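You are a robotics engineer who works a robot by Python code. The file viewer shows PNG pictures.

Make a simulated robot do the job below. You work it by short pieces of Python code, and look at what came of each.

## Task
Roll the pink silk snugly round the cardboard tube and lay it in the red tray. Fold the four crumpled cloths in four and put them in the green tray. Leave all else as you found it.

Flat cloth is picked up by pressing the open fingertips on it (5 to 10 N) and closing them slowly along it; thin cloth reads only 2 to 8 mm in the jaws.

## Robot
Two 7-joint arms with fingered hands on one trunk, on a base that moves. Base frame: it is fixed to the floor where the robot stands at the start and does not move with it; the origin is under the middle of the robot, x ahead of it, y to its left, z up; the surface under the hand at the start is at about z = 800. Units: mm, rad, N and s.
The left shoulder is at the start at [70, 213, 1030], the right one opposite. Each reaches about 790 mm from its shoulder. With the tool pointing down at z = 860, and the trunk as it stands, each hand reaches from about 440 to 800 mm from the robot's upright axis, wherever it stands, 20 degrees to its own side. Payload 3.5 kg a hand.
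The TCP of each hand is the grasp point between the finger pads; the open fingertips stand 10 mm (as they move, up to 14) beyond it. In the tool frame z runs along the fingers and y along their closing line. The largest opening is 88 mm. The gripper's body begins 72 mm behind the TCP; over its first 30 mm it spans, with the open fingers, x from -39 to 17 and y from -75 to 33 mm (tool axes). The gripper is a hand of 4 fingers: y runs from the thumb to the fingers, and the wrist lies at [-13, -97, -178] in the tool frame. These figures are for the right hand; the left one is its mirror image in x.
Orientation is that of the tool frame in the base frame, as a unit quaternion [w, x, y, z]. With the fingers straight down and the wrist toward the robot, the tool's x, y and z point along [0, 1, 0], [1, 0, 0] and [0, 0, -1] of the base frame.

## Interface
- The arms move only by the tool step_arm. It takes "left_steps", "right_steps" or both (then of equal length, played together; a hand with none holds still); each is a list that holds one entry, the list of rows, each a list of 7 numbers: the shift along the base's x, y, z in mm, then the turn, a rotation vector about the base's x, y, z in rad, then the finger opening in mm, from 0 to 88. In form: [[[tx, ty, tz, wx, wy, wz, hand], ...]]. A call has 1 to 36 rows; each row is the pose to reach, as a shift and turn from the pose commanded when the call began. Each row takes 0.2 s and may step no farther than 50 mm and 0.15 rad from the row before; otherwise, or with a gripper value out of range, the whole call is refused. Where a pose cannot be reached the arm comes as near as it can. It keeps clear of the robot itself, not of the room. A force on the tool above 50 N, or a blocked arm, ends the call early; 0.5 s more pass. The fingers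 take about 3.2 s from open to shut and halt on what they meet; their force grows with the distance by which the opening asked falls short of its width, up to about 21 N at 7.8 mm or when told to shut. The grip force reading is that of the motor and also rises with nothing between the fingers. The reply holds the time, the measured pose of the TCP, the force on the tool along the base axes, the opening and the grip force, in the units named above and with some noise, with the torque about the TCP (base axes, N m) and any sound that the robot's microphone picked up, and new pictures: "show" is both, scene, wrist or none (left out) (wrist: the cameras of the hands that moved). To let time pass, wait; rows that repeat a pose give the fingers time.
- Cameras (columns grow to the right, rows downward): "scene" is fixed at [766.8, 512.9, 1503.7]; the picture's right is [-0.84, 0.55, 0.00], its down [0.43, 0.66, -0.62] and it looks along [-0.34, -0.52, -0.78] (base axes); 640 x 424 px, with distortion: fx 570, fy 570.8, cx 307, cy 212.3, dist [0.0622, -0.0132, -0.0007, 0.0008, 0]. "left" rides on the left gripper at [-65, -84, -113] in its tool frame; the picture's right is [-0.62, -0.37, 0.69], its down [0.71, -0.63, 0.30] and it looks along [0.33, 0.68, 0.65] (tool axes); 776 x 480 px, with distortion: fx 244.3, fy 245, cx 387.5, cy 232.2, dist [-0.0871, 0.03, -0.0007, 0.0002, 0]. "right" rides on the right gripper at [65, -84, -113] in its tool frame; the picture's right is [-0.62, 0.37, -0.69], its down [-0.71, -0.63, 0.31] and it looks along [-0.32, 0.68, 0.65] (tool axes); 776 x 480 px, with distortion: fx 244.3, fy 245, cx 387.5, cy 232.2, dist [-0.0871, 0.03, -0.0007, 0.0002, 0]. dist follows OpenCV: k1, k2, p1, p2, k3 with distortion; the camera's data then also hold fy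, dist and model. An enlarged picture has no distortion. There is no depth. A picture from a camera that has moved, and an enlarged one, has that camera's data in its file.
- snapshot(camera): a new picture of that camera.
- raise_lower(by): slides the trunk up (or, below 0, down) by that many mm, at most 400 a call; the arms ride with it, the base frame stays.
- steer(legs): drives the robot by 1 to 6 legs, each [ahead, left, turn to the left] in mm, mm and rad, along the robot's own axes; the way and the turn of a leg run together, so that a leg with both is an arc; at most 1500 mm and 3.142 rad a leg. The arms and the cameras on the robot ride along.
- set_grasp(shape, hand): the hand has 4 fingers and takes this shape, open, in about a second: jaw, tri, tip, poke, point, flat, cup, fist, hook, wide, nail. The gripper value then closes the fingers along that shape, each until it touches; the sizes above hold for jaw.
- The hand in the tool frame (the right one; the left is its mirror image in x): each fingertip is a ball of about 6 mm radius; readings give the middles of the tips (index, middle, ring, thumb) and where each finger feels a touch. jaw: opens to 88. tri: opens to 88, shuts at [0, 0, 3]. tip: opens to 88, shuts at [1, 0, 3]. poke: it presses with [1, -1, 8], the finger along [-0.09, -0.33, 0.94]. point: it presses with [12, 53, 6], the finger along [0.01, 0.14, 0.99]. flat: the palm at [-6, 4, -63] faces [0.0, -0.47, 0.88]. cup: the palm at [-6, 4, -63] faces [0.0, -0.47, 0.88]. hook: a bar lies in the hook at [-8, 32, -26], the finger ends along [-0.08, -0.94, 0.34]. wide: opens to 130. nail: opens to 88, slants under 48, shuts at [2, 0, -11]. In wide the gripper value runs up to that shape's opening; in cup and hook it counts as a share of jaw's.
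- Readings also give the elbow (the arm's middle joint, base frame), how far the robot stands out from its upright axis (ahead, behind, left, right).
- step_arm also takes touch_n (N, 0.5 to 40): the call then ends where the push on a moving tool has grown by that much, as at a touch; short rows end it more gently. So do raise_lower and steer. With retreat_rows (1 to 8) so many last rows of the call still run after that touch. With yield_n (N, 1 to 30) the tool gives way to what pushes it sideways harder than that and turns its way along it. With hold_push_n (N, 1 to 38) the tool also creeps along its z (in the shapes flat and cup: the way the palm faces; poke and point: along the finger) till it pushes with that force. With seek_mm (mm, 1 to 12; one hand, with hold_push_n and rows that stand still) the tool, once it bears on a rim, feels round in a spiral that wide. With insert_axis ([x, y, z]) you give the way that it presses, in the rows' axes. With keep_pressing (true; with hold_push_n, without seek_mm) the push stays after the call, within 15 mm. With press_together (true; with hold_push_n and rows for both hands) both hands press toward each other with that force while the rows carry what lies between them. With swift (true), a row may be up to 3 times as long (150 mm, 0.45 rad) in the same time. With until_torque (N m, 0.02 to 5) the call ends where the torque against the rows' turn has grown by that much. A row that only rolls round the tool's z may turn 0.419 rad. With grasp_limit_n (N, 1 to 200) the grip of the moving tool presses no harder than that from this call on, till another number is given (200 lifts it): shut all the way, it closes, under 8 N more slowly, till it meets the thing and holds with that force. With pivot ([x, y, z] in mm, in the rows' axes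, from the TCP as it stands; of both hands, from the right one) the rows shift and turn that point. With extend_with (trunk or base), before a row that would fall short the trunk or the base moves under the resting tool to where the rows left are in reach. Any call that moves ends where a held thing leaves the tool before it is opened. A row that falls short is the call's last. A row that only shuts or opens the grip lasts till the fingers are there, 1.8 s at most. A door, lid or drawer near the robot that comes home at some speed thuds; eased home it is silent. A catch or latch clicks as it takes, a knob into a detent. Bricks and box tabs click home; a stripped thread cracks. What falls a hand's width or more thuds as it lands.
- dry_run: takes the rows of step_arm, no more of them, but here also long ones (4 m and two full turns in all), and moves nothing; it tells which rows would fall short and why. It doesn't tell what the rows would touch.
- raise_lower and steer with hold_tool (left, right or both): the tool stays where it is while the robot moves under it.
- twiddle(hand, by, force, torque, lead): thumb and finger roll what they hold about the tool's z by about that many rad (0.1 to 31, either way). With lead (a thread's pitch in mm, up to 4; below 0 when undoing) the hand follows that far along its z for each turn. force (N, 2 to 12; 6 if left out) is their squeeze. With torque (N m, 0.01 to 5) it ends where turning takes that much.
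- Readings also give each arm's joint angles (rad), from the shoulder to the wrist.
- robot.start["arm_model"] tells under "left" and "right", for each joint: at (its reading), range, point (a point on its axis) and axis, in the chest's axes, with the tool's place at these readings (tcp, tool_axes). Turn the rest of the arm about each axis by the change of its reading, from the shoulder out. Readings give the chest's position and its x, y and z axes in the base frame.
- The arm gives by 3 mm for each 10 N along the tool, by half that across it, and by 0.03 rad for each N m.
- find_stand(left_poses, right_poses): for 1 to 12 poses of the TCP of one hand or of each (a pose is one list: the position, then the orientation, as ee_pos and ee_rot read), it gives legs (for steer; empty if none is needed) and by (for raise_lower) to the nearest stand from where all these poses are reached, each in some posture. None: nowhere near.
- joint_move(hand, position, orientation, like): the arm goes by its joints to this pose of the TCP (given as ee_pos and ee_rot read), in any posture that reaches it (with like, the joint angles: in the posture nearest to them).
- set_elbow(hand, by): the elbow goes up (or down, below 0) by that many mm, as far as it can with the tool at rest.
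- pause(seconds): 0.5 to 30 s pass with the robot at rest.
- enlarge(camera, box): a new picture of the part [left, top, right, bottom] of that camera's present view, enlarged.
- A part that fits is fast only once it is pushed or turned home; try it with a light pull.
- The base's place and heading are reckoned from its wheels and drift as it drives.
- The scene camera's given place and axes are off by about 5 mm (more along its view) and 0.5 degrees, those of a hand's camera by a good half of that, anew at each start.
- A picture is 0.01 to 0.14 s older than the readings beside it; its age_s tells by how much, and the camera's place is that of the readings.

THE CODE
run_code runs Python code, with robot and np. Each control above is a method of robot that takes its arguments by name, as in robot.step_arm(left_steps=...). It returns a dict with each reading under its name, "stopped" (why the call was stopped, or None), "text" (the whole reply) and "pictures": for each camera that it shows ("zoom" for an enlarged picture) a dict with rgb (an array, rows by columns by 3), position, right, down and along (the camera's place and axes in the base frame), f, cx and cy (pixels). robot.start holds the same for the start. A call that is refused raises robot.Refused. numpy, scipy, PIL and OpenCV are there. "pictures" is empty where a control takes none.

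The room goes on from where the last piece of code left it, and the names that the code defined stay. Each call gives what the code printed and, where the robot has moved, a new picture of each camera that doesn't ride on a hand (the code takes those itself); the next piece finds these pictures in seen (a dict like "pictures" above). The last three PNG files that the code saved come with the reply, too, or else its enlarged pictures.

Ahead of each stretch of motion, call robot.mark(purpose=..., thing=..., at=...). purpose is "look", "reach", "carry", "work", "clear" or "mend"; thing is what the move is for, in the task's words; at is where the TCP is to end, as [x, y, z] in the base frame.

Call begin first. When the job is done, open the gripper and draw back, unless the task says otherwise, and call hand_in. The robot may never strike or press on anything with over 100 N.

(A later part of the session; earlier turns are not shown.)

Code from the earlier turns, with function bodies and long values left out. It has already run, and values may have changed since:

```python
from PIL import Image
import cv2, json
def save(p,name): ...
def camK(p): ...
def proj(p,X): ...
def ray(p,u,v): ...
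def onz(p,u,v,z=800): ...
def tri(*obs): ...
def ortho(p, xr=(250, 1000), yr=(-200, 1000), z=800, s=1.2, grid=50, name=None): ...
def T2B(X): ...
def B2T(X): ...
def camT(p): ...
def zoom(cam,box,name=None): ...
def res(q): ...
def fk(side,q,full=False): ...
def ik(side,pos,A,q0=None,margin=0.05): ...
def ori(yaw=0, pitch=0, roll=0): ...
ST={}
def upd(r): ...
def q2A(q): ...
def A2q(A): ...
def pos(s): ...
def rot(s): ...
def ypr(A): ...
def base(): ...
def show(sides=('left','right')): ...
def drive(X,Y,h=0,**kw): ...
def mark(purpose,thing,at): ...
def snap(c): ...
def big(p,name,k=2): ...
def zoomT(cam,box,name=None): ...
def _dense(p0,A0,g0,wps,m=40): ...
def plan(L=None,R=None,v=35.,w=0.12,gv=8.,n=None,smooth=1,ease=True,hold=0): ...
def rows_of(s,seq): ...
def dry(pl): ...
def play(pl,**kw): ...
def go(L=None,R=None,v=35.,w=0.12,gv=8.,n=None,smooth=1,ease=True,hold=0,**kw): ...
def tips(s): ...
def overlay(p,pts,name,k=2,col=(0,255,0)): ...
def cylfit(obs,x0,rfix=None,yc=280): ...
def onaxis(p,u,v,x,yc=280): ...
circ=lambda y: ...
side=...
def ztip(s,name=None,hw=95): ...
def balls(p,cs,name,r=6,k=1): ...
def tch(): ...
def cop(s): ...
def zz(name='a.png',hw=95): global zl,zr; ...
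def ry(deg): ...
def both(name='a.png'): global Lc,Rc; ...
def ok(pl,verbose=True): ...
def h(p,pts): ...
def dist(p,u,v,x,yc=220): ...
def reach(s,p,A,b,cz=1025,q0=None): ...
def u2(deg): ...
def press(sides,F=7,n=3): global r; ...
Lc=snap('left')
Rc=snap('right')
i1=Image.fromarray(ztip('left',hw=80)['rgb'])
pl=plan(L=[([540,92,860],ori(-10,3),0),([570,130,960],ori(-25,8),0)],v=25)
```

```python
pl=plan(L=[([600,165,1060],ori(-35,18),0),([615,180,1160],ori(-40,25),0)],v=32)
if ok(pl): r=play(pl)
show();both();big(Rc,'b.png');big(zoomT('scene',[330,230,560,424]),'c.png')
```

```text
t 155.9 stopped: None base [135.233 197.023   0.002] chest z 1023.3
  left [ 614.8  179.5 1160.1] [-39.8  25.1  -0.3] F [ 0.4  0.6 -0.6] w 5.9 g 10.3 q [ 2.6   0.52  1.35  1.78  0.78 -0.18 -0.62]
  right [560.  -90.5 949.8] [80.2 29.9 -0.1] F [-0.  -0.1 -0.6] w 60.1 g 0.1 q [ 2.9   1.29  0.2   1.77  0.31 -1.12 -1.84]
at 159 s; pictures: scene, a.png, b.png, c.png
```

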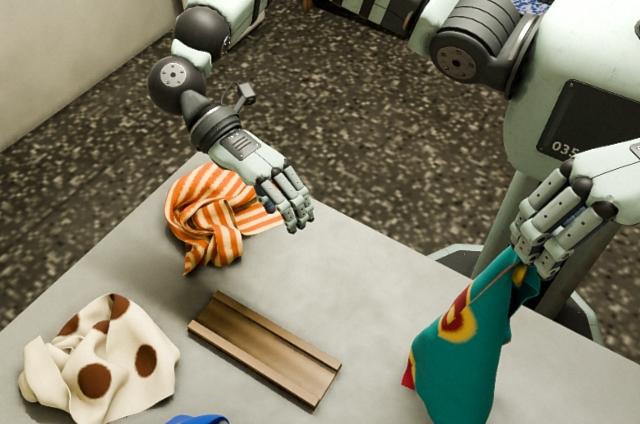

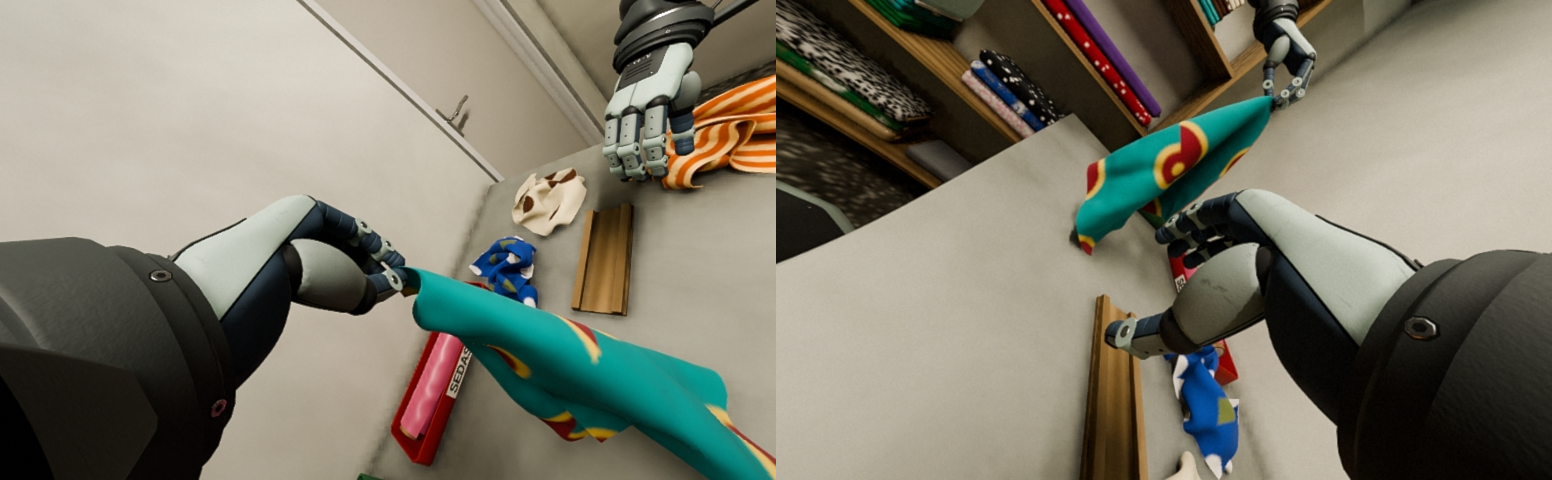

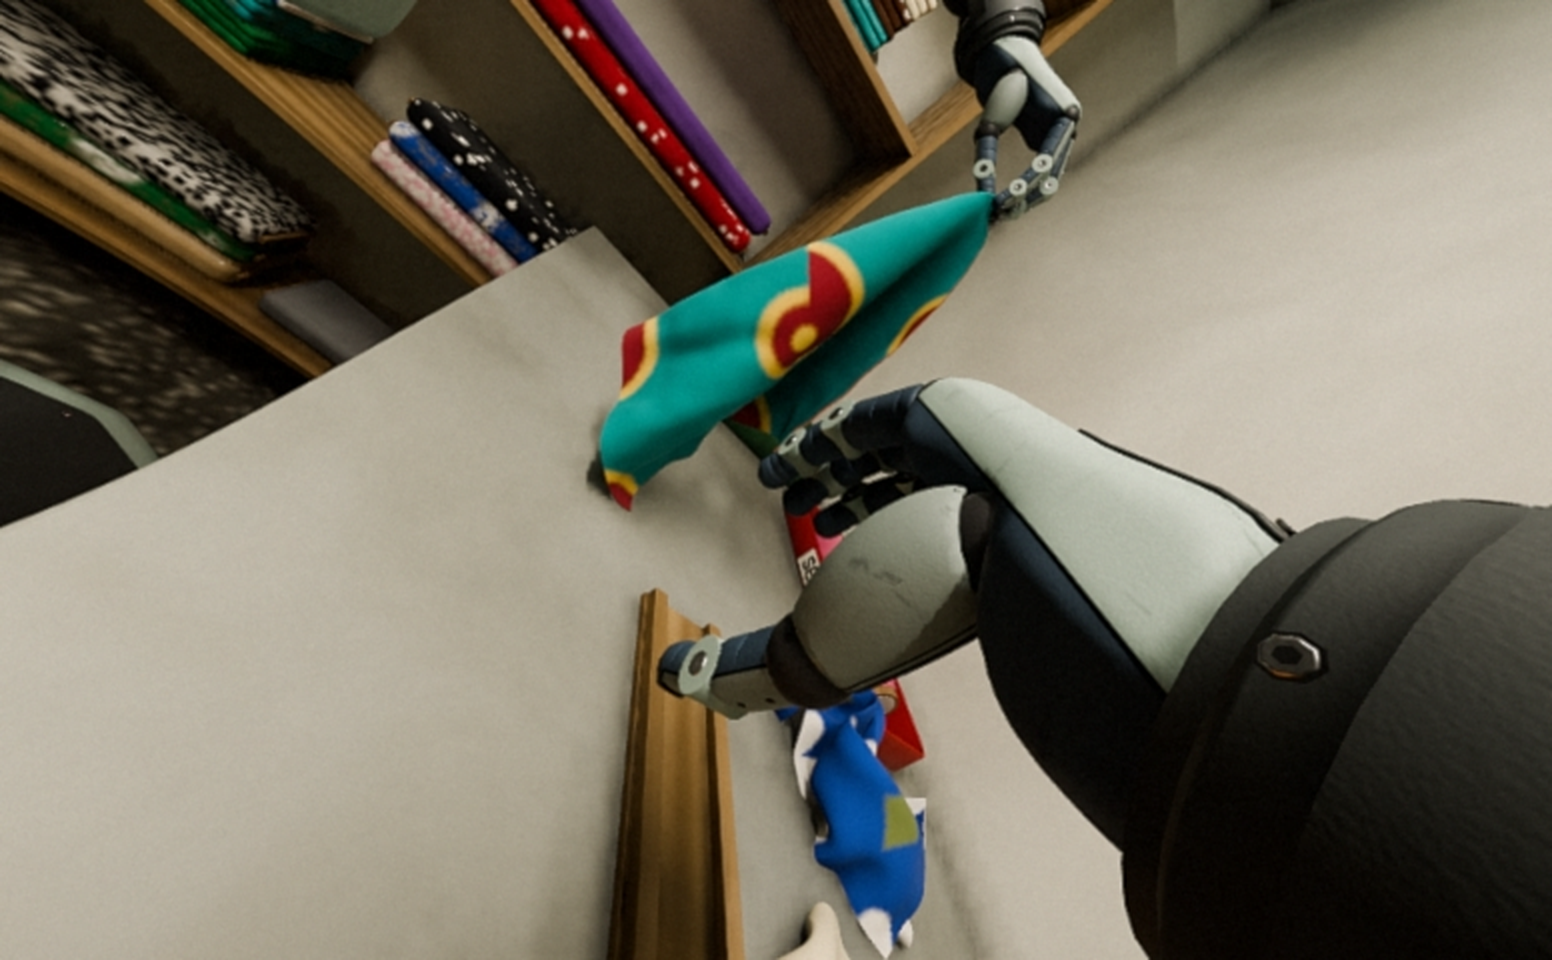

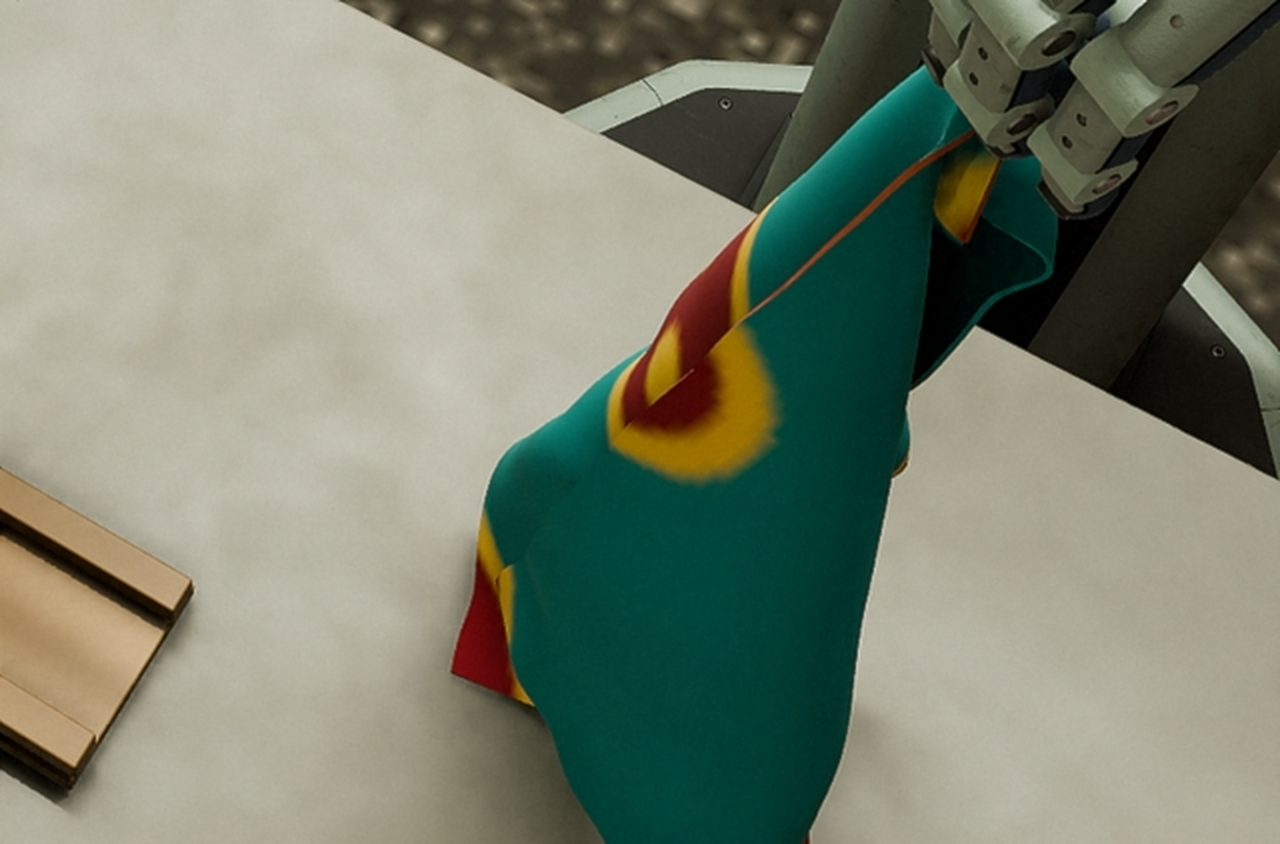

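```python
def look(cam,c,hw,hh=None,size=760,up=(0,0,1),p=None):
    hh=hh or hw;p=p or snap(cam);c=np.array(c,float);o=p['position'];d=c-o;D=np.linalg.norm(d);d/=D
    rt=np.cross(d,up);rt/=np.linalg.norm(rt);dn=np.cross(d,rt)
    cs=np.array([c+a*hw*rt+b*hh*dn for a in(-1,0,1) for b in(-1,0,1)]);uv=proj(p,cs);uv=uv[uv[:,0]>-5000]
    H,W=p['rgb'].shape[:2];lo=np.clip(uv.min(0),0,[W-8,H-8]);hi=np.clip(uv.max(0),lo+8,[W,H])
    z=zoomT(cam,[lo[0],lo[1],hi[0],hi[1]])
    k=size/(2*max(hw,hh));Wv,Hv=int(2*hw*k),int(2*hh*k);f=k*D
    U,V=np.meshgrid(np.arange(Wv)-Wv/2,np.arange(Hv)-Hv/2)
    X=o+(d*f+U[...,None]*rt+V[...,None]*dn)*(D/f)
    m=proj(z,X).astype(np.float32);im=cv2.remap(np.asarray(z['rgb']),m[...,0],m[...,1],cv2.INTER_CUBIC)
    m0=proj(p,X);ins=(m0[...,0]>=0)&(m0[...,0]<W)&(m0[...,1]>=0)&(m0[...,1]<H);im[~ins]=0
    return dict(rgb=im,position=o,right=rt,down=dn,along=d,f=f,cx=Wv/2,cy=Hv/2)
def I(p): return Image.fromarray(p['rgb'])
def bright(p,g=0.7):
    return Image.fromarray((255*(p['rgb']/255.)**g).astype(np.uint8))
vr=look('right',[620,170,980],140,200,900);vl=look('left',[620,170,980],140,200,900)
side(bright(vl),bright(vr),name='a.png')
```

```text
at 160 s; pictures: a.png
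```

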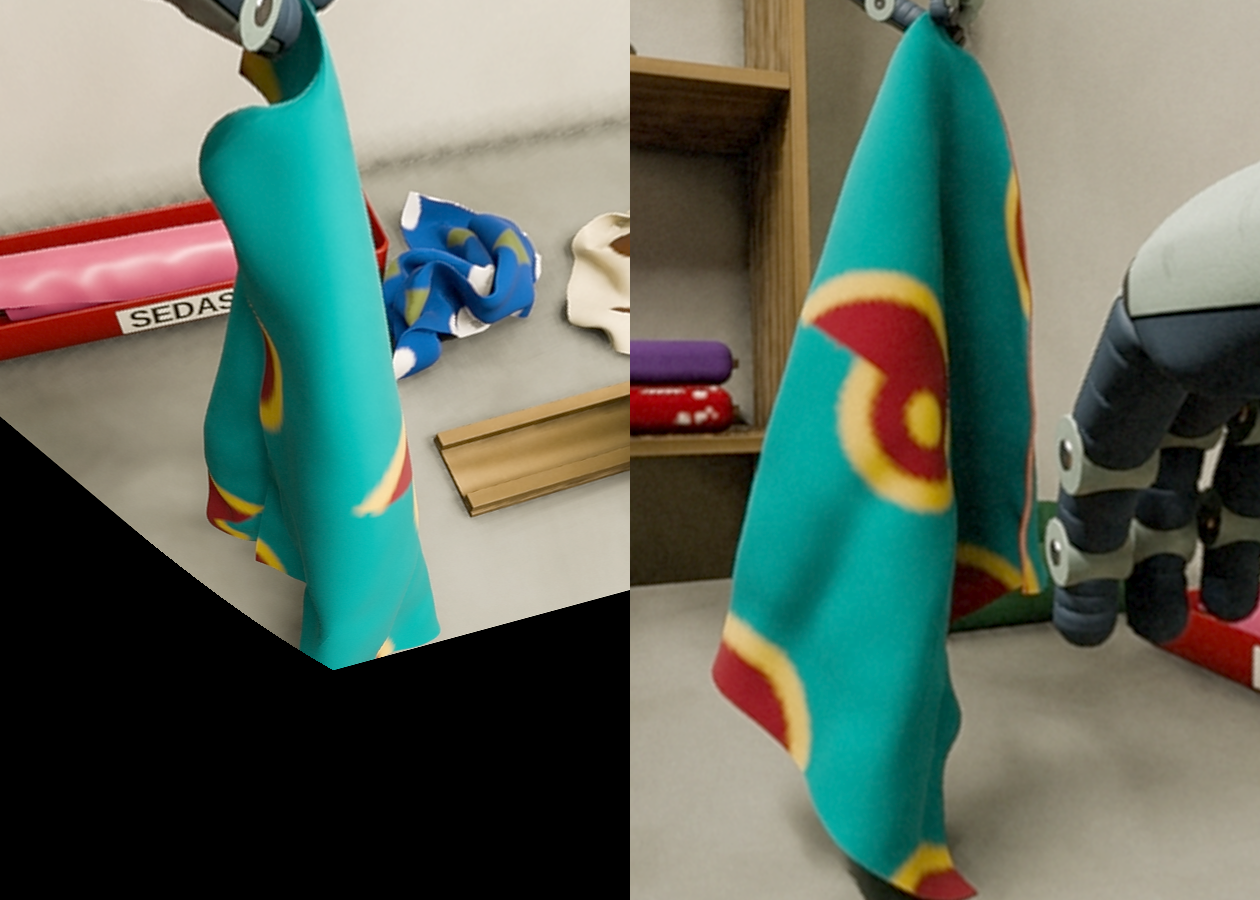

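```python
zs=zoomT('scene',[330,230,560,424]);zr2=look('right',[660,-30,815],110,110,700)
zs2=zoomT('scene',[180,285,350,415]);side(I(zs2),I(zr2),name='a.png')
vb=look('right',[660,170,935],60,60,600);vs=look('scene',[650,160,935],60,60,600);side(bright(vb),bright(vs),name='b.png')
```

```text
at 160 s; pictures: a.png, b.png
```

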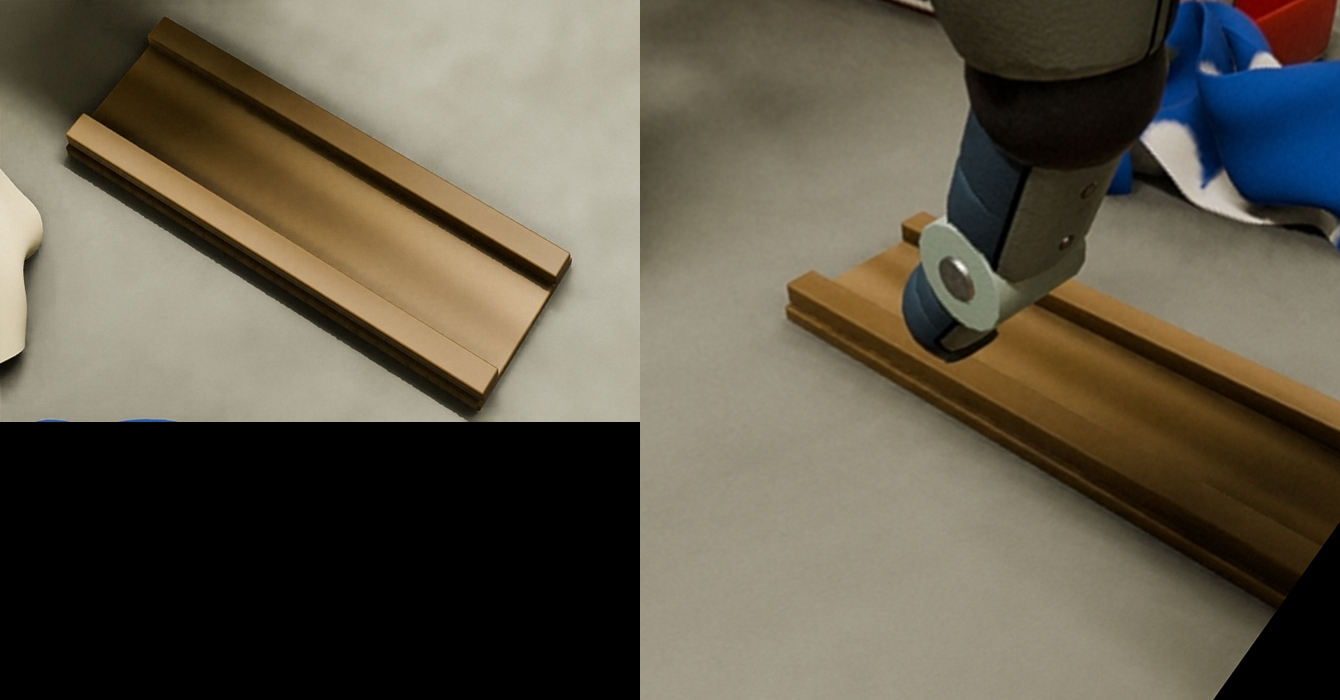

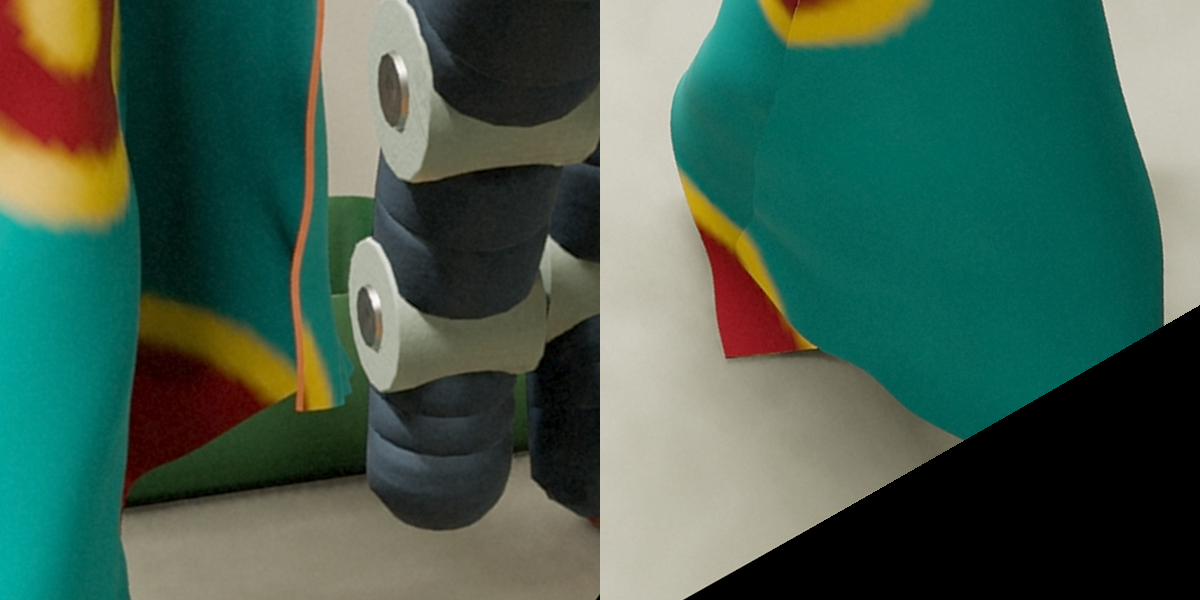

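```python
ps=onz(zs2,571,255,823);pr=onz(zr2,147,283,822);print(ps,pr,onz(zs2,484,395,823),onz(zs2,163,17,823),onz(zs2,66,134,823))
SOFF=pr-ps
def sh(p): q=dict(p);q['position']=p['position']+SOFF;return q
B_,e=tri((vb,298,411),(sh(vs),137,243));print(B_,e)
print('yellow end on lower edge',tri((vb,333,408),(sh(vs),176,300)))
print('hem up at dot',tri((vr,1030-630,318),(sh(vs),188,45)))
print('bottom',tri((vr,977-630,893),(sh(vs),125,358)))
```

```text
[633.7182623   43.01909227 823.        ] [633.92929182  38.11199356 822.        ] [697.55017457  44.89293492 823.        ] [ 638.88342243 -154.33824347  823.        ] [ 702.51711812 -152.26962724  823.        ]
[635.  120.8 924.7] [0.2, 0.2]
yellow end on lower edge (array([646.4, 129.5, 922.4]), [0.2, 0.2])
hem up at dot (array([ 647.1,  136.6, 1035.7]), [2.1, 2.1])
bottom (array([611. , 111.1, 809.3]), [0.5, 0.5])
at 160 s; pictures: none, as the robot has not moved
```

```python
def axes(z,x):
    z=np.array(z,float);z/=np.linalg.norm(z);x=np.array(x,float);x-=z*(x@z);x/=np.linalg.norm(x);return np.array([x,np.cross(z,x),z]).T
AH=axes(u2(70),[0,0,1]);tp=np.array([653.6,131.3,940])
mark('reach','teal cloth',tp)
pl=plan(R=[(tp-75*AH[:,2],AH,40)],v=30,w=0.14)
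if ok(pl): r=play(pl)
show();print(B2T(ST['right_elbow']))
vb=look('right',[637,123,940],70,70,700);vs=look('scene',[637,123,940],70,70,700);side(bright(vb),bright(vs),name='b.png')
```

```text
t 163.1 stopped: None base [135.233 197.023   0.002] chest z 1024.2
  left [ 615.   179.9 1159.8] [-39.7  25.1  -0.2] F [ 0.5  0.8 -0.4] w 5.9 g 10.2 q [ 2.6   0.52  1.35  1.79  0.78 -0.18 -0.62]
  right [627.5  61.1 940. ] [-20.   -0.4  89.8] F [-0.3 -0.2 -1.6] w 41.0 g 0.1 q [ 1.95  1.19  0.58  2.3  -0.7   0.36 -0.31]
[ 330.04227409 -284.58056383 1047.9       ]
at 163 s; pictures: scene, b.png
```

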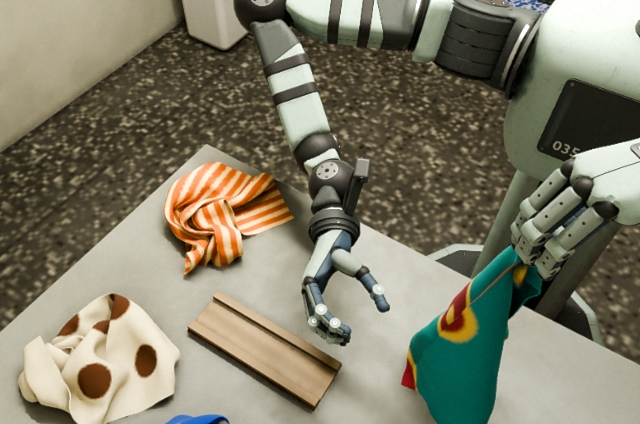

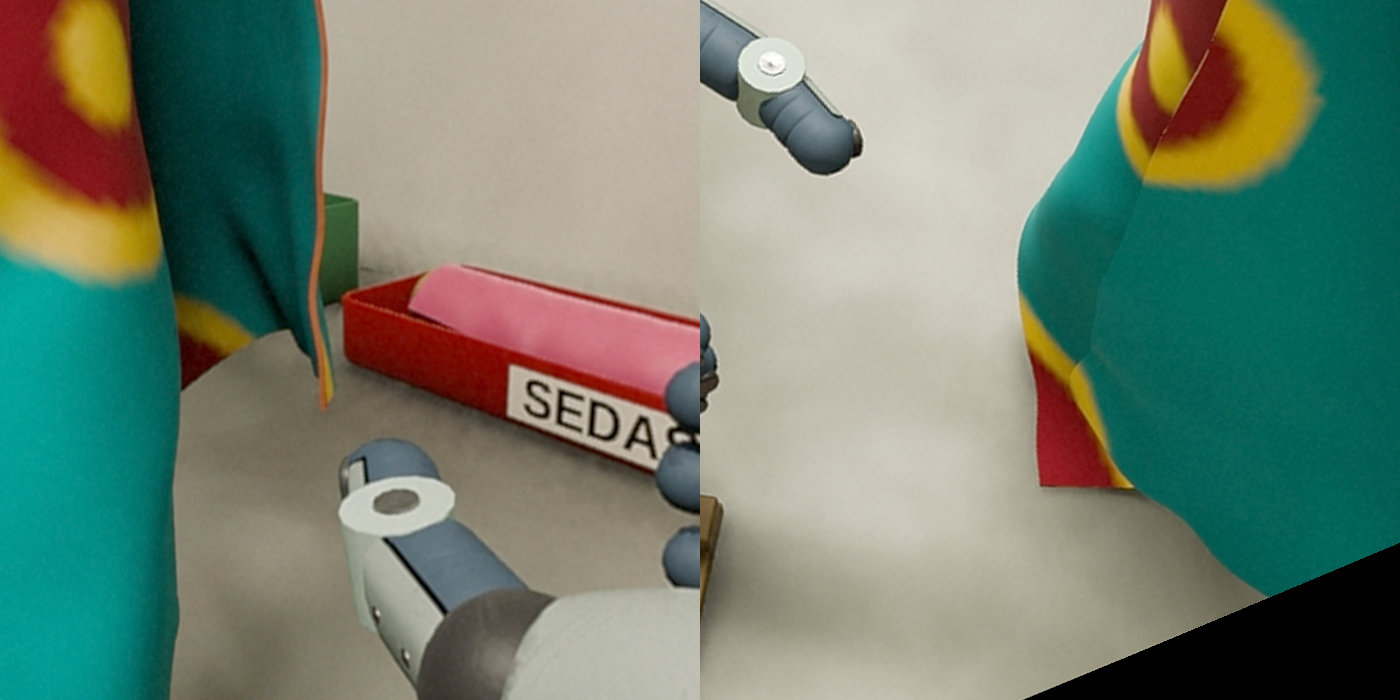

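```python
show()
B2,e=tri((vb,323,409),(sh(vs),1072-700,375));print(B2,e)
print('thumb by cameras',tri((vb,392,470),(sh(vs),822-700,143)),'told',tips('right')[3].round(1))
print('in tool axes',(rot('right').T@(B2-pos('right'))).round(1))
```

```text
t 163.1 stopped: None base [135.233 197.023   0.002] chest z 1024.2
  left [ 615.   179.9 1159.8] [-39.7  25.1  -0.2] F [ 0.5  0.8 -0.4] w 5.9 g 10.2 q [ 2.6   0.52  1.35  1.79  0.78 -0.18 -0.62]
  right [627.5  61.1 940. ] [-20.   -0.4  89.8] F [-0.3 -0.2 -1.6] w 41.0 g 0.1 q [ 1.95  1.19  0.58  2.3  -0.7   0.36 -0.31]
[634.1 124.2 926.9] [2.6, 2.6]
thumb by cameras (array([599.4,  67.1, 945. ]), [4.0, 4.0]) told [602.8  72.7 940. ]
in tool axes [-13.  -15.3  61.6]
at 163 s; pictures: none, as the robot has not moved
```

```python
A=rot('right');p=pos('right')
r=go(R=[(p+A@[1,-2,76],None,40)],v=18);show(['right'])
vb=look('right',pos('right'),60,60,700);vs=look('scene',pos('right'),60,60,700);side(bright(vb),bright(vs),name='b.png')
```

```text
t 164.8 stopped: None base [135.233 197.023   0.002] chest z 1024.2
  right [651.4 133.4 941.2] [-19.9  -0.3  90. ] F [-0.5 -0.3 -1.6] w 41.0 g 0.0 q [ 1.83  0.88  0.7   2.22 -0.81  0.59 -0.29]
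at 165 s; pictures: scene, b.png
```

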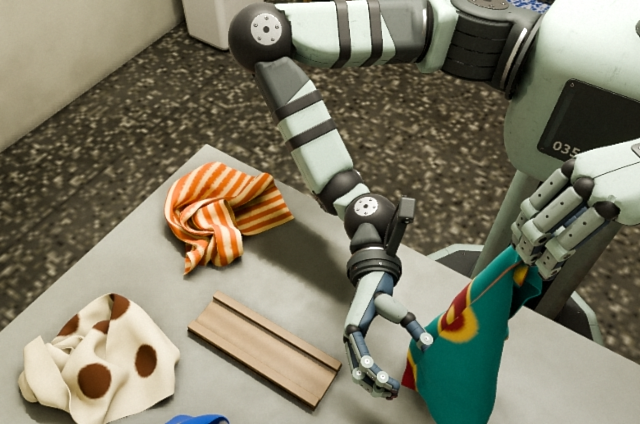

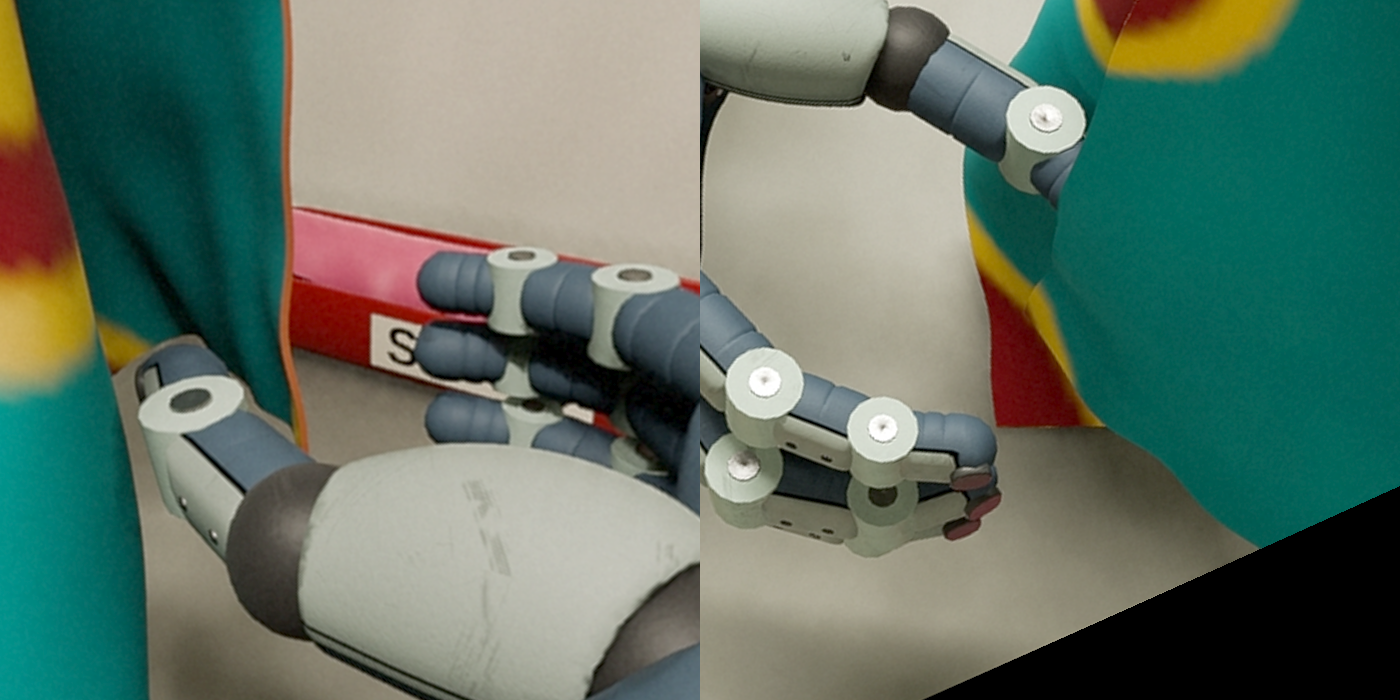

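```python
A=rot('right');p=pos('right')
r=go(R=[(p+A@[1,-3,2],None,0)],gv=5.5,ease=False,hold=2,grasp_limit_n=12);show(['right']);tch()
vb=look('right',pos('right'),60,60,600);vs=look('scene',pos('right'),60,60,600);side(bright(vb),bright(vs),name='b.png')
```

```text
t 169.8 stopped: None base [135.233 197.023   0.002] chest z 1024.2
  right [649.5 136.3 942.1] [-20.   -0.1  89.7] F [-0.2 -0.5 -1.2] w 0.0 g 11.7 q [ 1.83  0.87  0.71  2.23 -0.81  0.61 -0.3 ]
   left tips [[-5.4, 9.1, 3.4], [9.7, 7.4, 1.6], [22.8, 5.2, -0.2], [-1.0, -1.2, 1.3]] [] M [-0.03  -0.092  0.045] cop None
   right tips [[2.0, 4.0, 4.3], [-9.4, 3.0, 4.0], [-22.6, -0.7, 1.6], [-1.9, -2.3, 3.1]] [] M [-0.01   0.325 -0.097] cop None
at 171 s; pictures: scene, b.png
```

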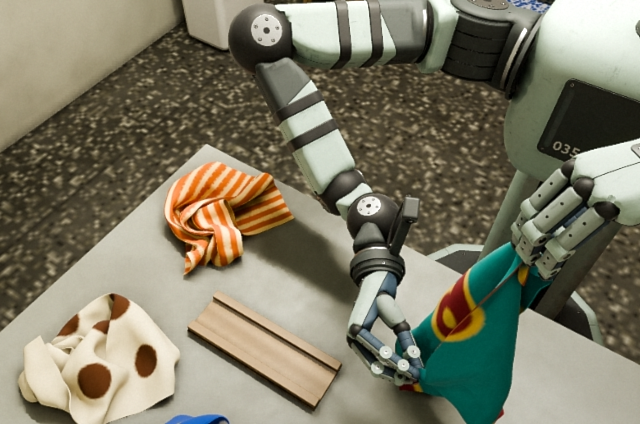

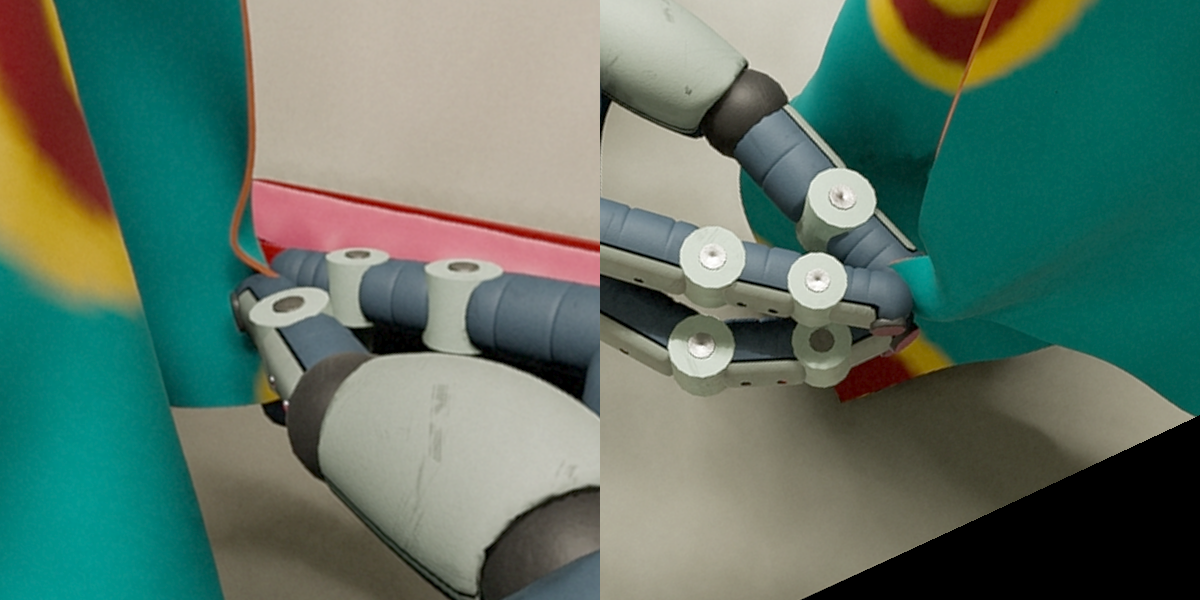

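```python
mark('work','teal cloth',[590,253,1115])
pl=plan(L=[([600,290,1150],ori(-58,18),0),([590,362,1120],ori(-75,12),0)],R=[([630,125,1020],axes([.3,.65,-.7],[-.1,.7,.7]),0),([590,145,1120],ori(12,12),0)],v=28,w=0.12)
if ok(pl): r=play(pl)
show();both()
c=[590,255,980];side(bright(look('left',c,190,190,700)),bright(look('right',c,190,190,700)),name='b.png')
```

```text
t 174.9 stopped: None base [135.233 197.023   0.002] chest z 1023.3
  left [ 589.9  360.7 1120.5] [-74.8  12.   -0.3] F [ 0.1  0.6 -0.3] w 5.9 g 10.1 q [ 2.62  0.83  1.08  1.55  0.82 -1.04 -1.53]
  right [ 590.3  144.3 1119.8] [11.7 12.1 -0. ] F [ 0.1  0.1 -0.1] w 0.0 g 12.0 q [ 2.81  0.41  1.2   1.87  1.11 -0.3  -0.22]
at 176 s; pictures: scene, a.png, b.png
```

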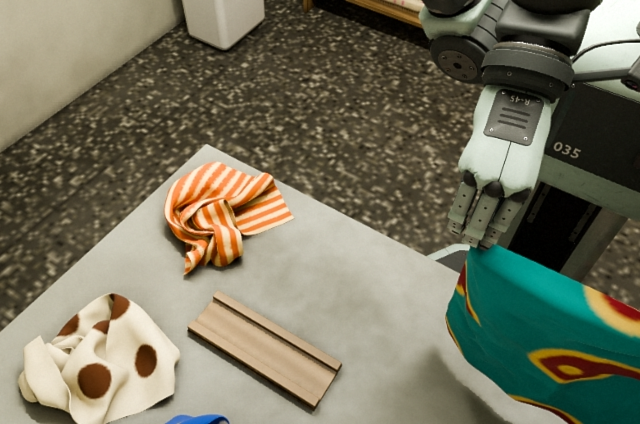

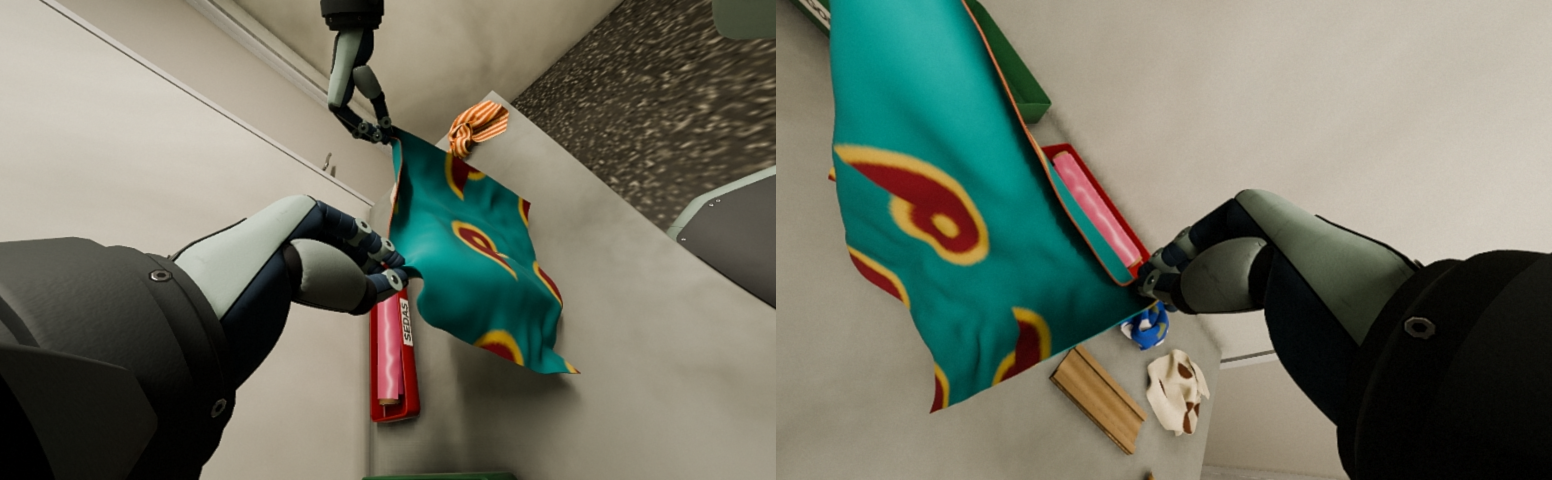

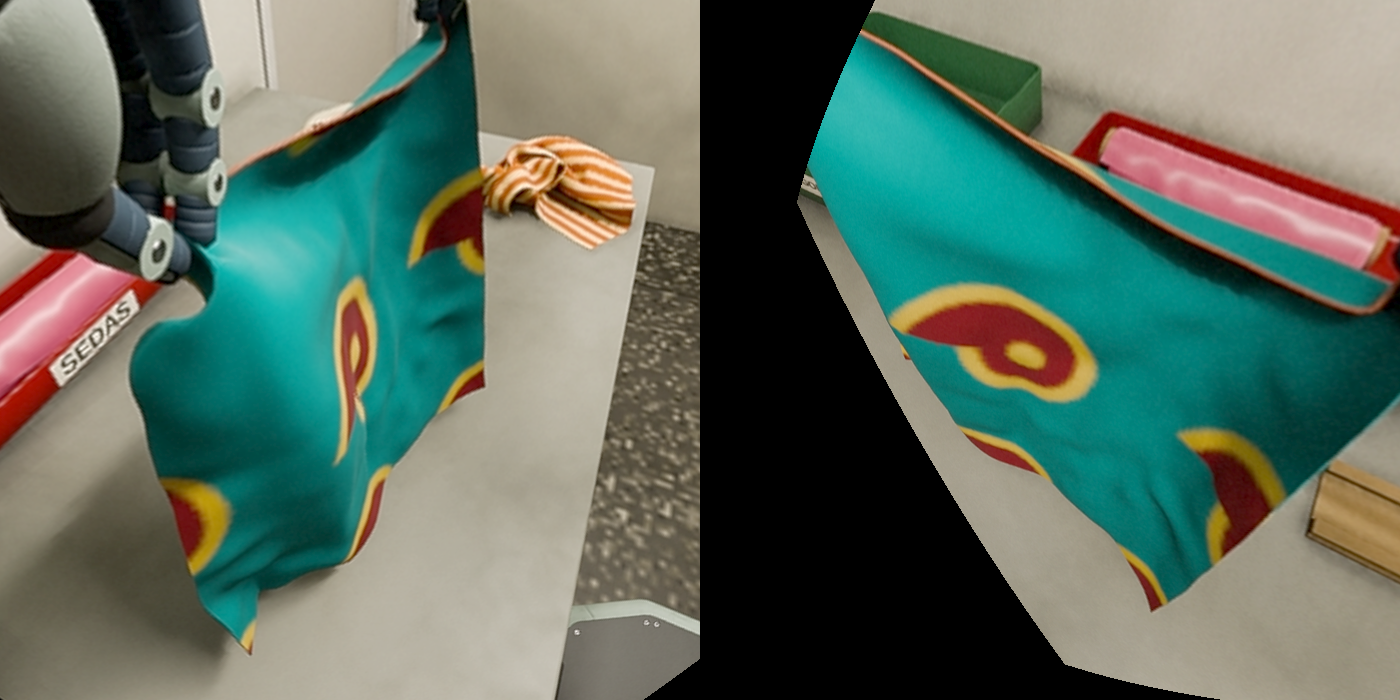

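```python
print(tri((Lc,527,226),(Rc,931-776,413)),tri((Lc,579,373),(Rc,829-776,178)))
zz('a.png',hw=110)
```

```text
(array([542.4, 127. , 782.4]), [14.9, 14.9]) (array([582.2, 389.5, 856.8]), [2.3, 2.3])
at 176 s; pictures: a.png
```

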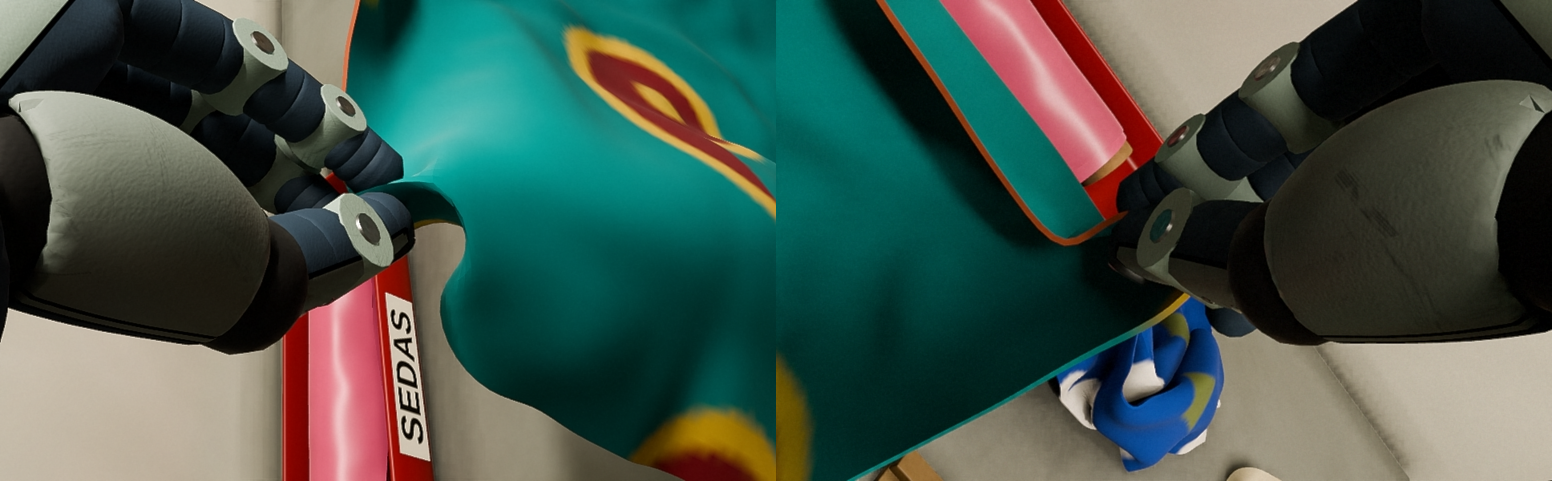

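```python
mark('work','teal cloth',[785,253,915])
def two(path,yl,yr,AL,AR):
    return dict(L=[([x,yl,z-1],AL,0) for x,z in path],R=[([x,yr,z+1],AR,0) for x,z in path])
pl=plan(**two([(572,1085),(612,1042),(790,915)],363,143,ori(-75,5),ori(12,10)),v=20)
if ok(pl): r=play(pl)
show();both()
side(ortho(Lc,xr=(520,820),yr=(90,440),z=801,s=2,grid=20),ortho(Rc,xr=(520,820),yr=(90,440),z=807,s=2,grid=20),name='b.png')
```

```text
t 180.4 stopped: None base [135.233 197.023   0.002] chest z 1024.1
  left [789.9 363.5 914.6] [-75.4   5.1   0.2] F [ 0.2  0.3 -0.1] w 5.9 g 10.2 q [ 1.93  0.3   0.83  0.62  0.46 -1.22 -1.78]
  right [790.1 143.2 915.7] [12.  10.   0.2] F [-0.2  0.1  0.1] w 0.0 g 11.8 q [ 2.16  0.23  0.93  1.39  0.72  0.04 -0.52]
at 181 s; pictures: scene, a.png, b.png
```

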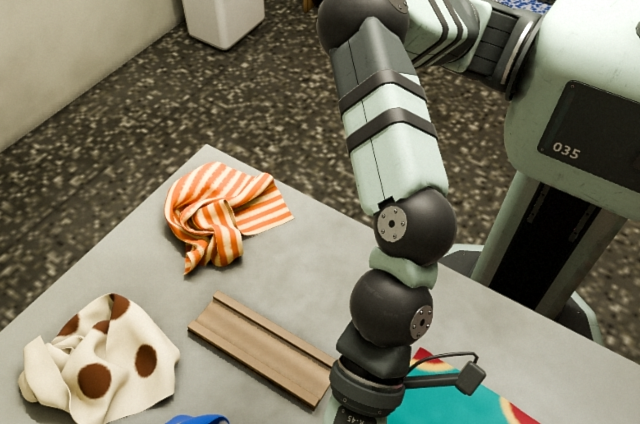

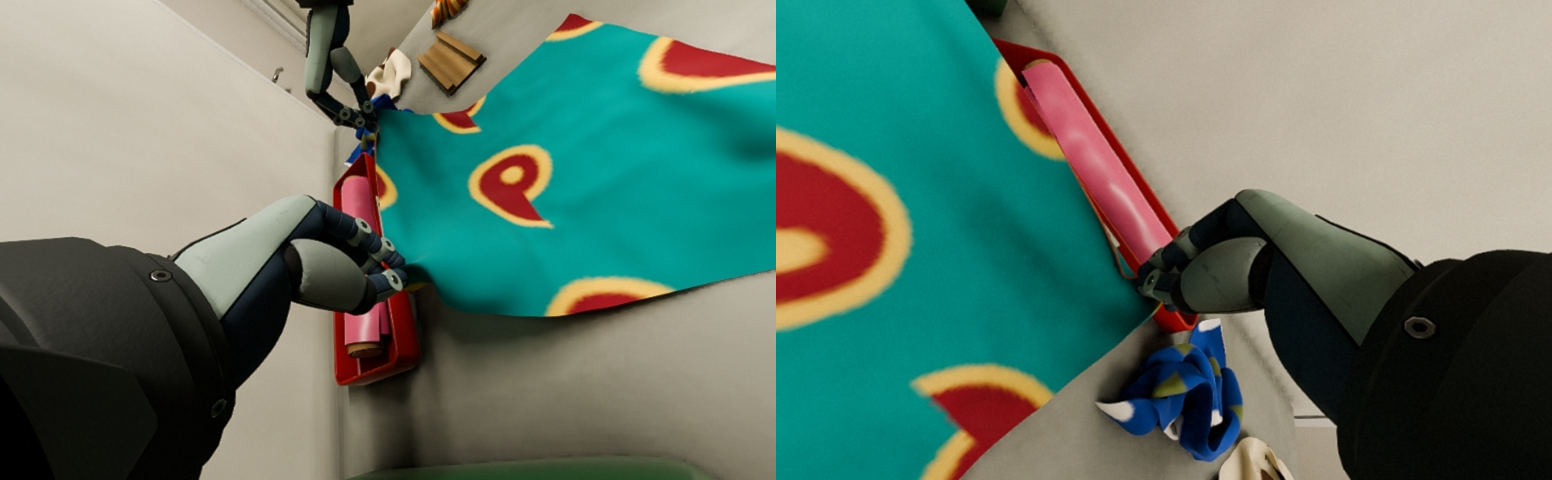

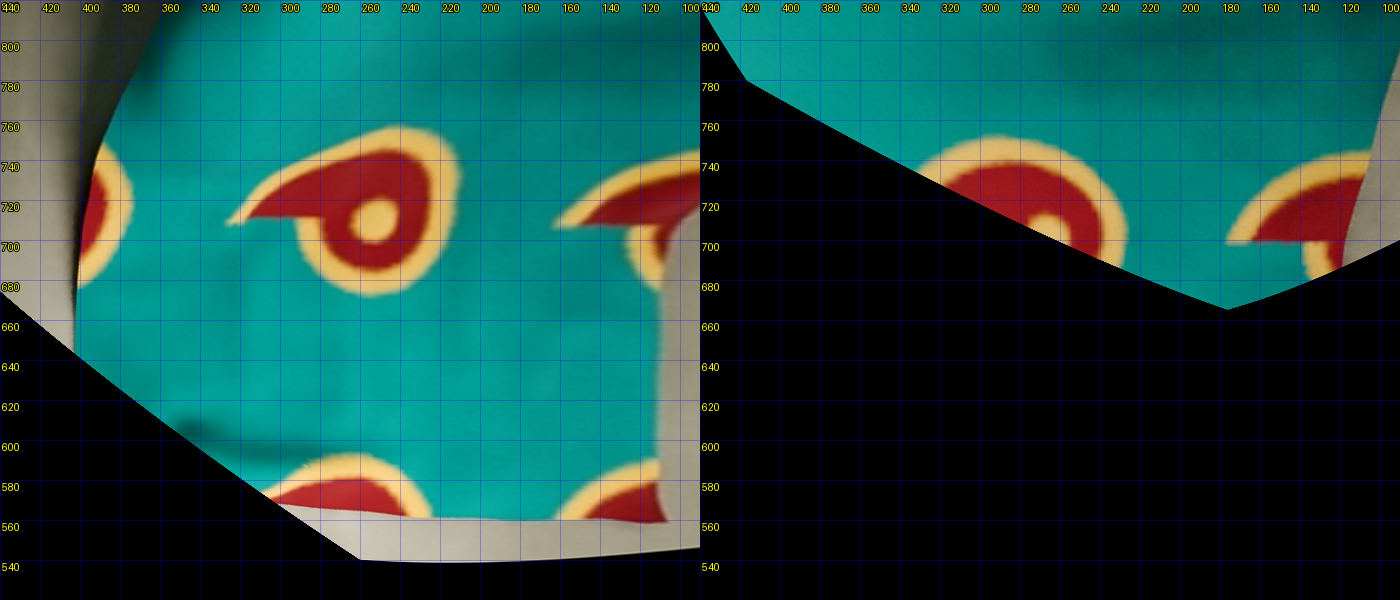

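```python
mark('work','teal cloth',[575,253,820])
pl=plan(**two([(735,922),(670,915),(620,888),(598,862)],364,141,ori(-72,3),ori(15,15)),v=20)
if ok(pl): r=play(pl)
show();both()
side(ortho(Lc,xr=(500,760),yr=(230,450),z=801,s=3,grid=20),ortho(Rc,xr=(500,760),yr=(80,300),z=807,s=3,grid=20),name='b.png')
```

```text
t 184.0 stopped: None base [135.233 197.023   0.002] chest z 1023.8
  left [598.7 363.9 861.1] [-72.1   3.    0.1] F [ 0.5  0.1 -0.1] w 5.9 g 9.7 q [ 2.2   0.97  0.96  1.94  0.64 -0.45 -1.67]
  right [598.  141.  863.3] [15.2 14.8 -0.1] F [-0.   0.2  0. ] w 0.0 g 12.3 q [2.32 0.36 0.96 2.33 0.91 0.6  0.03]
at 184 s; pictures: scene, a.png, b.png
```

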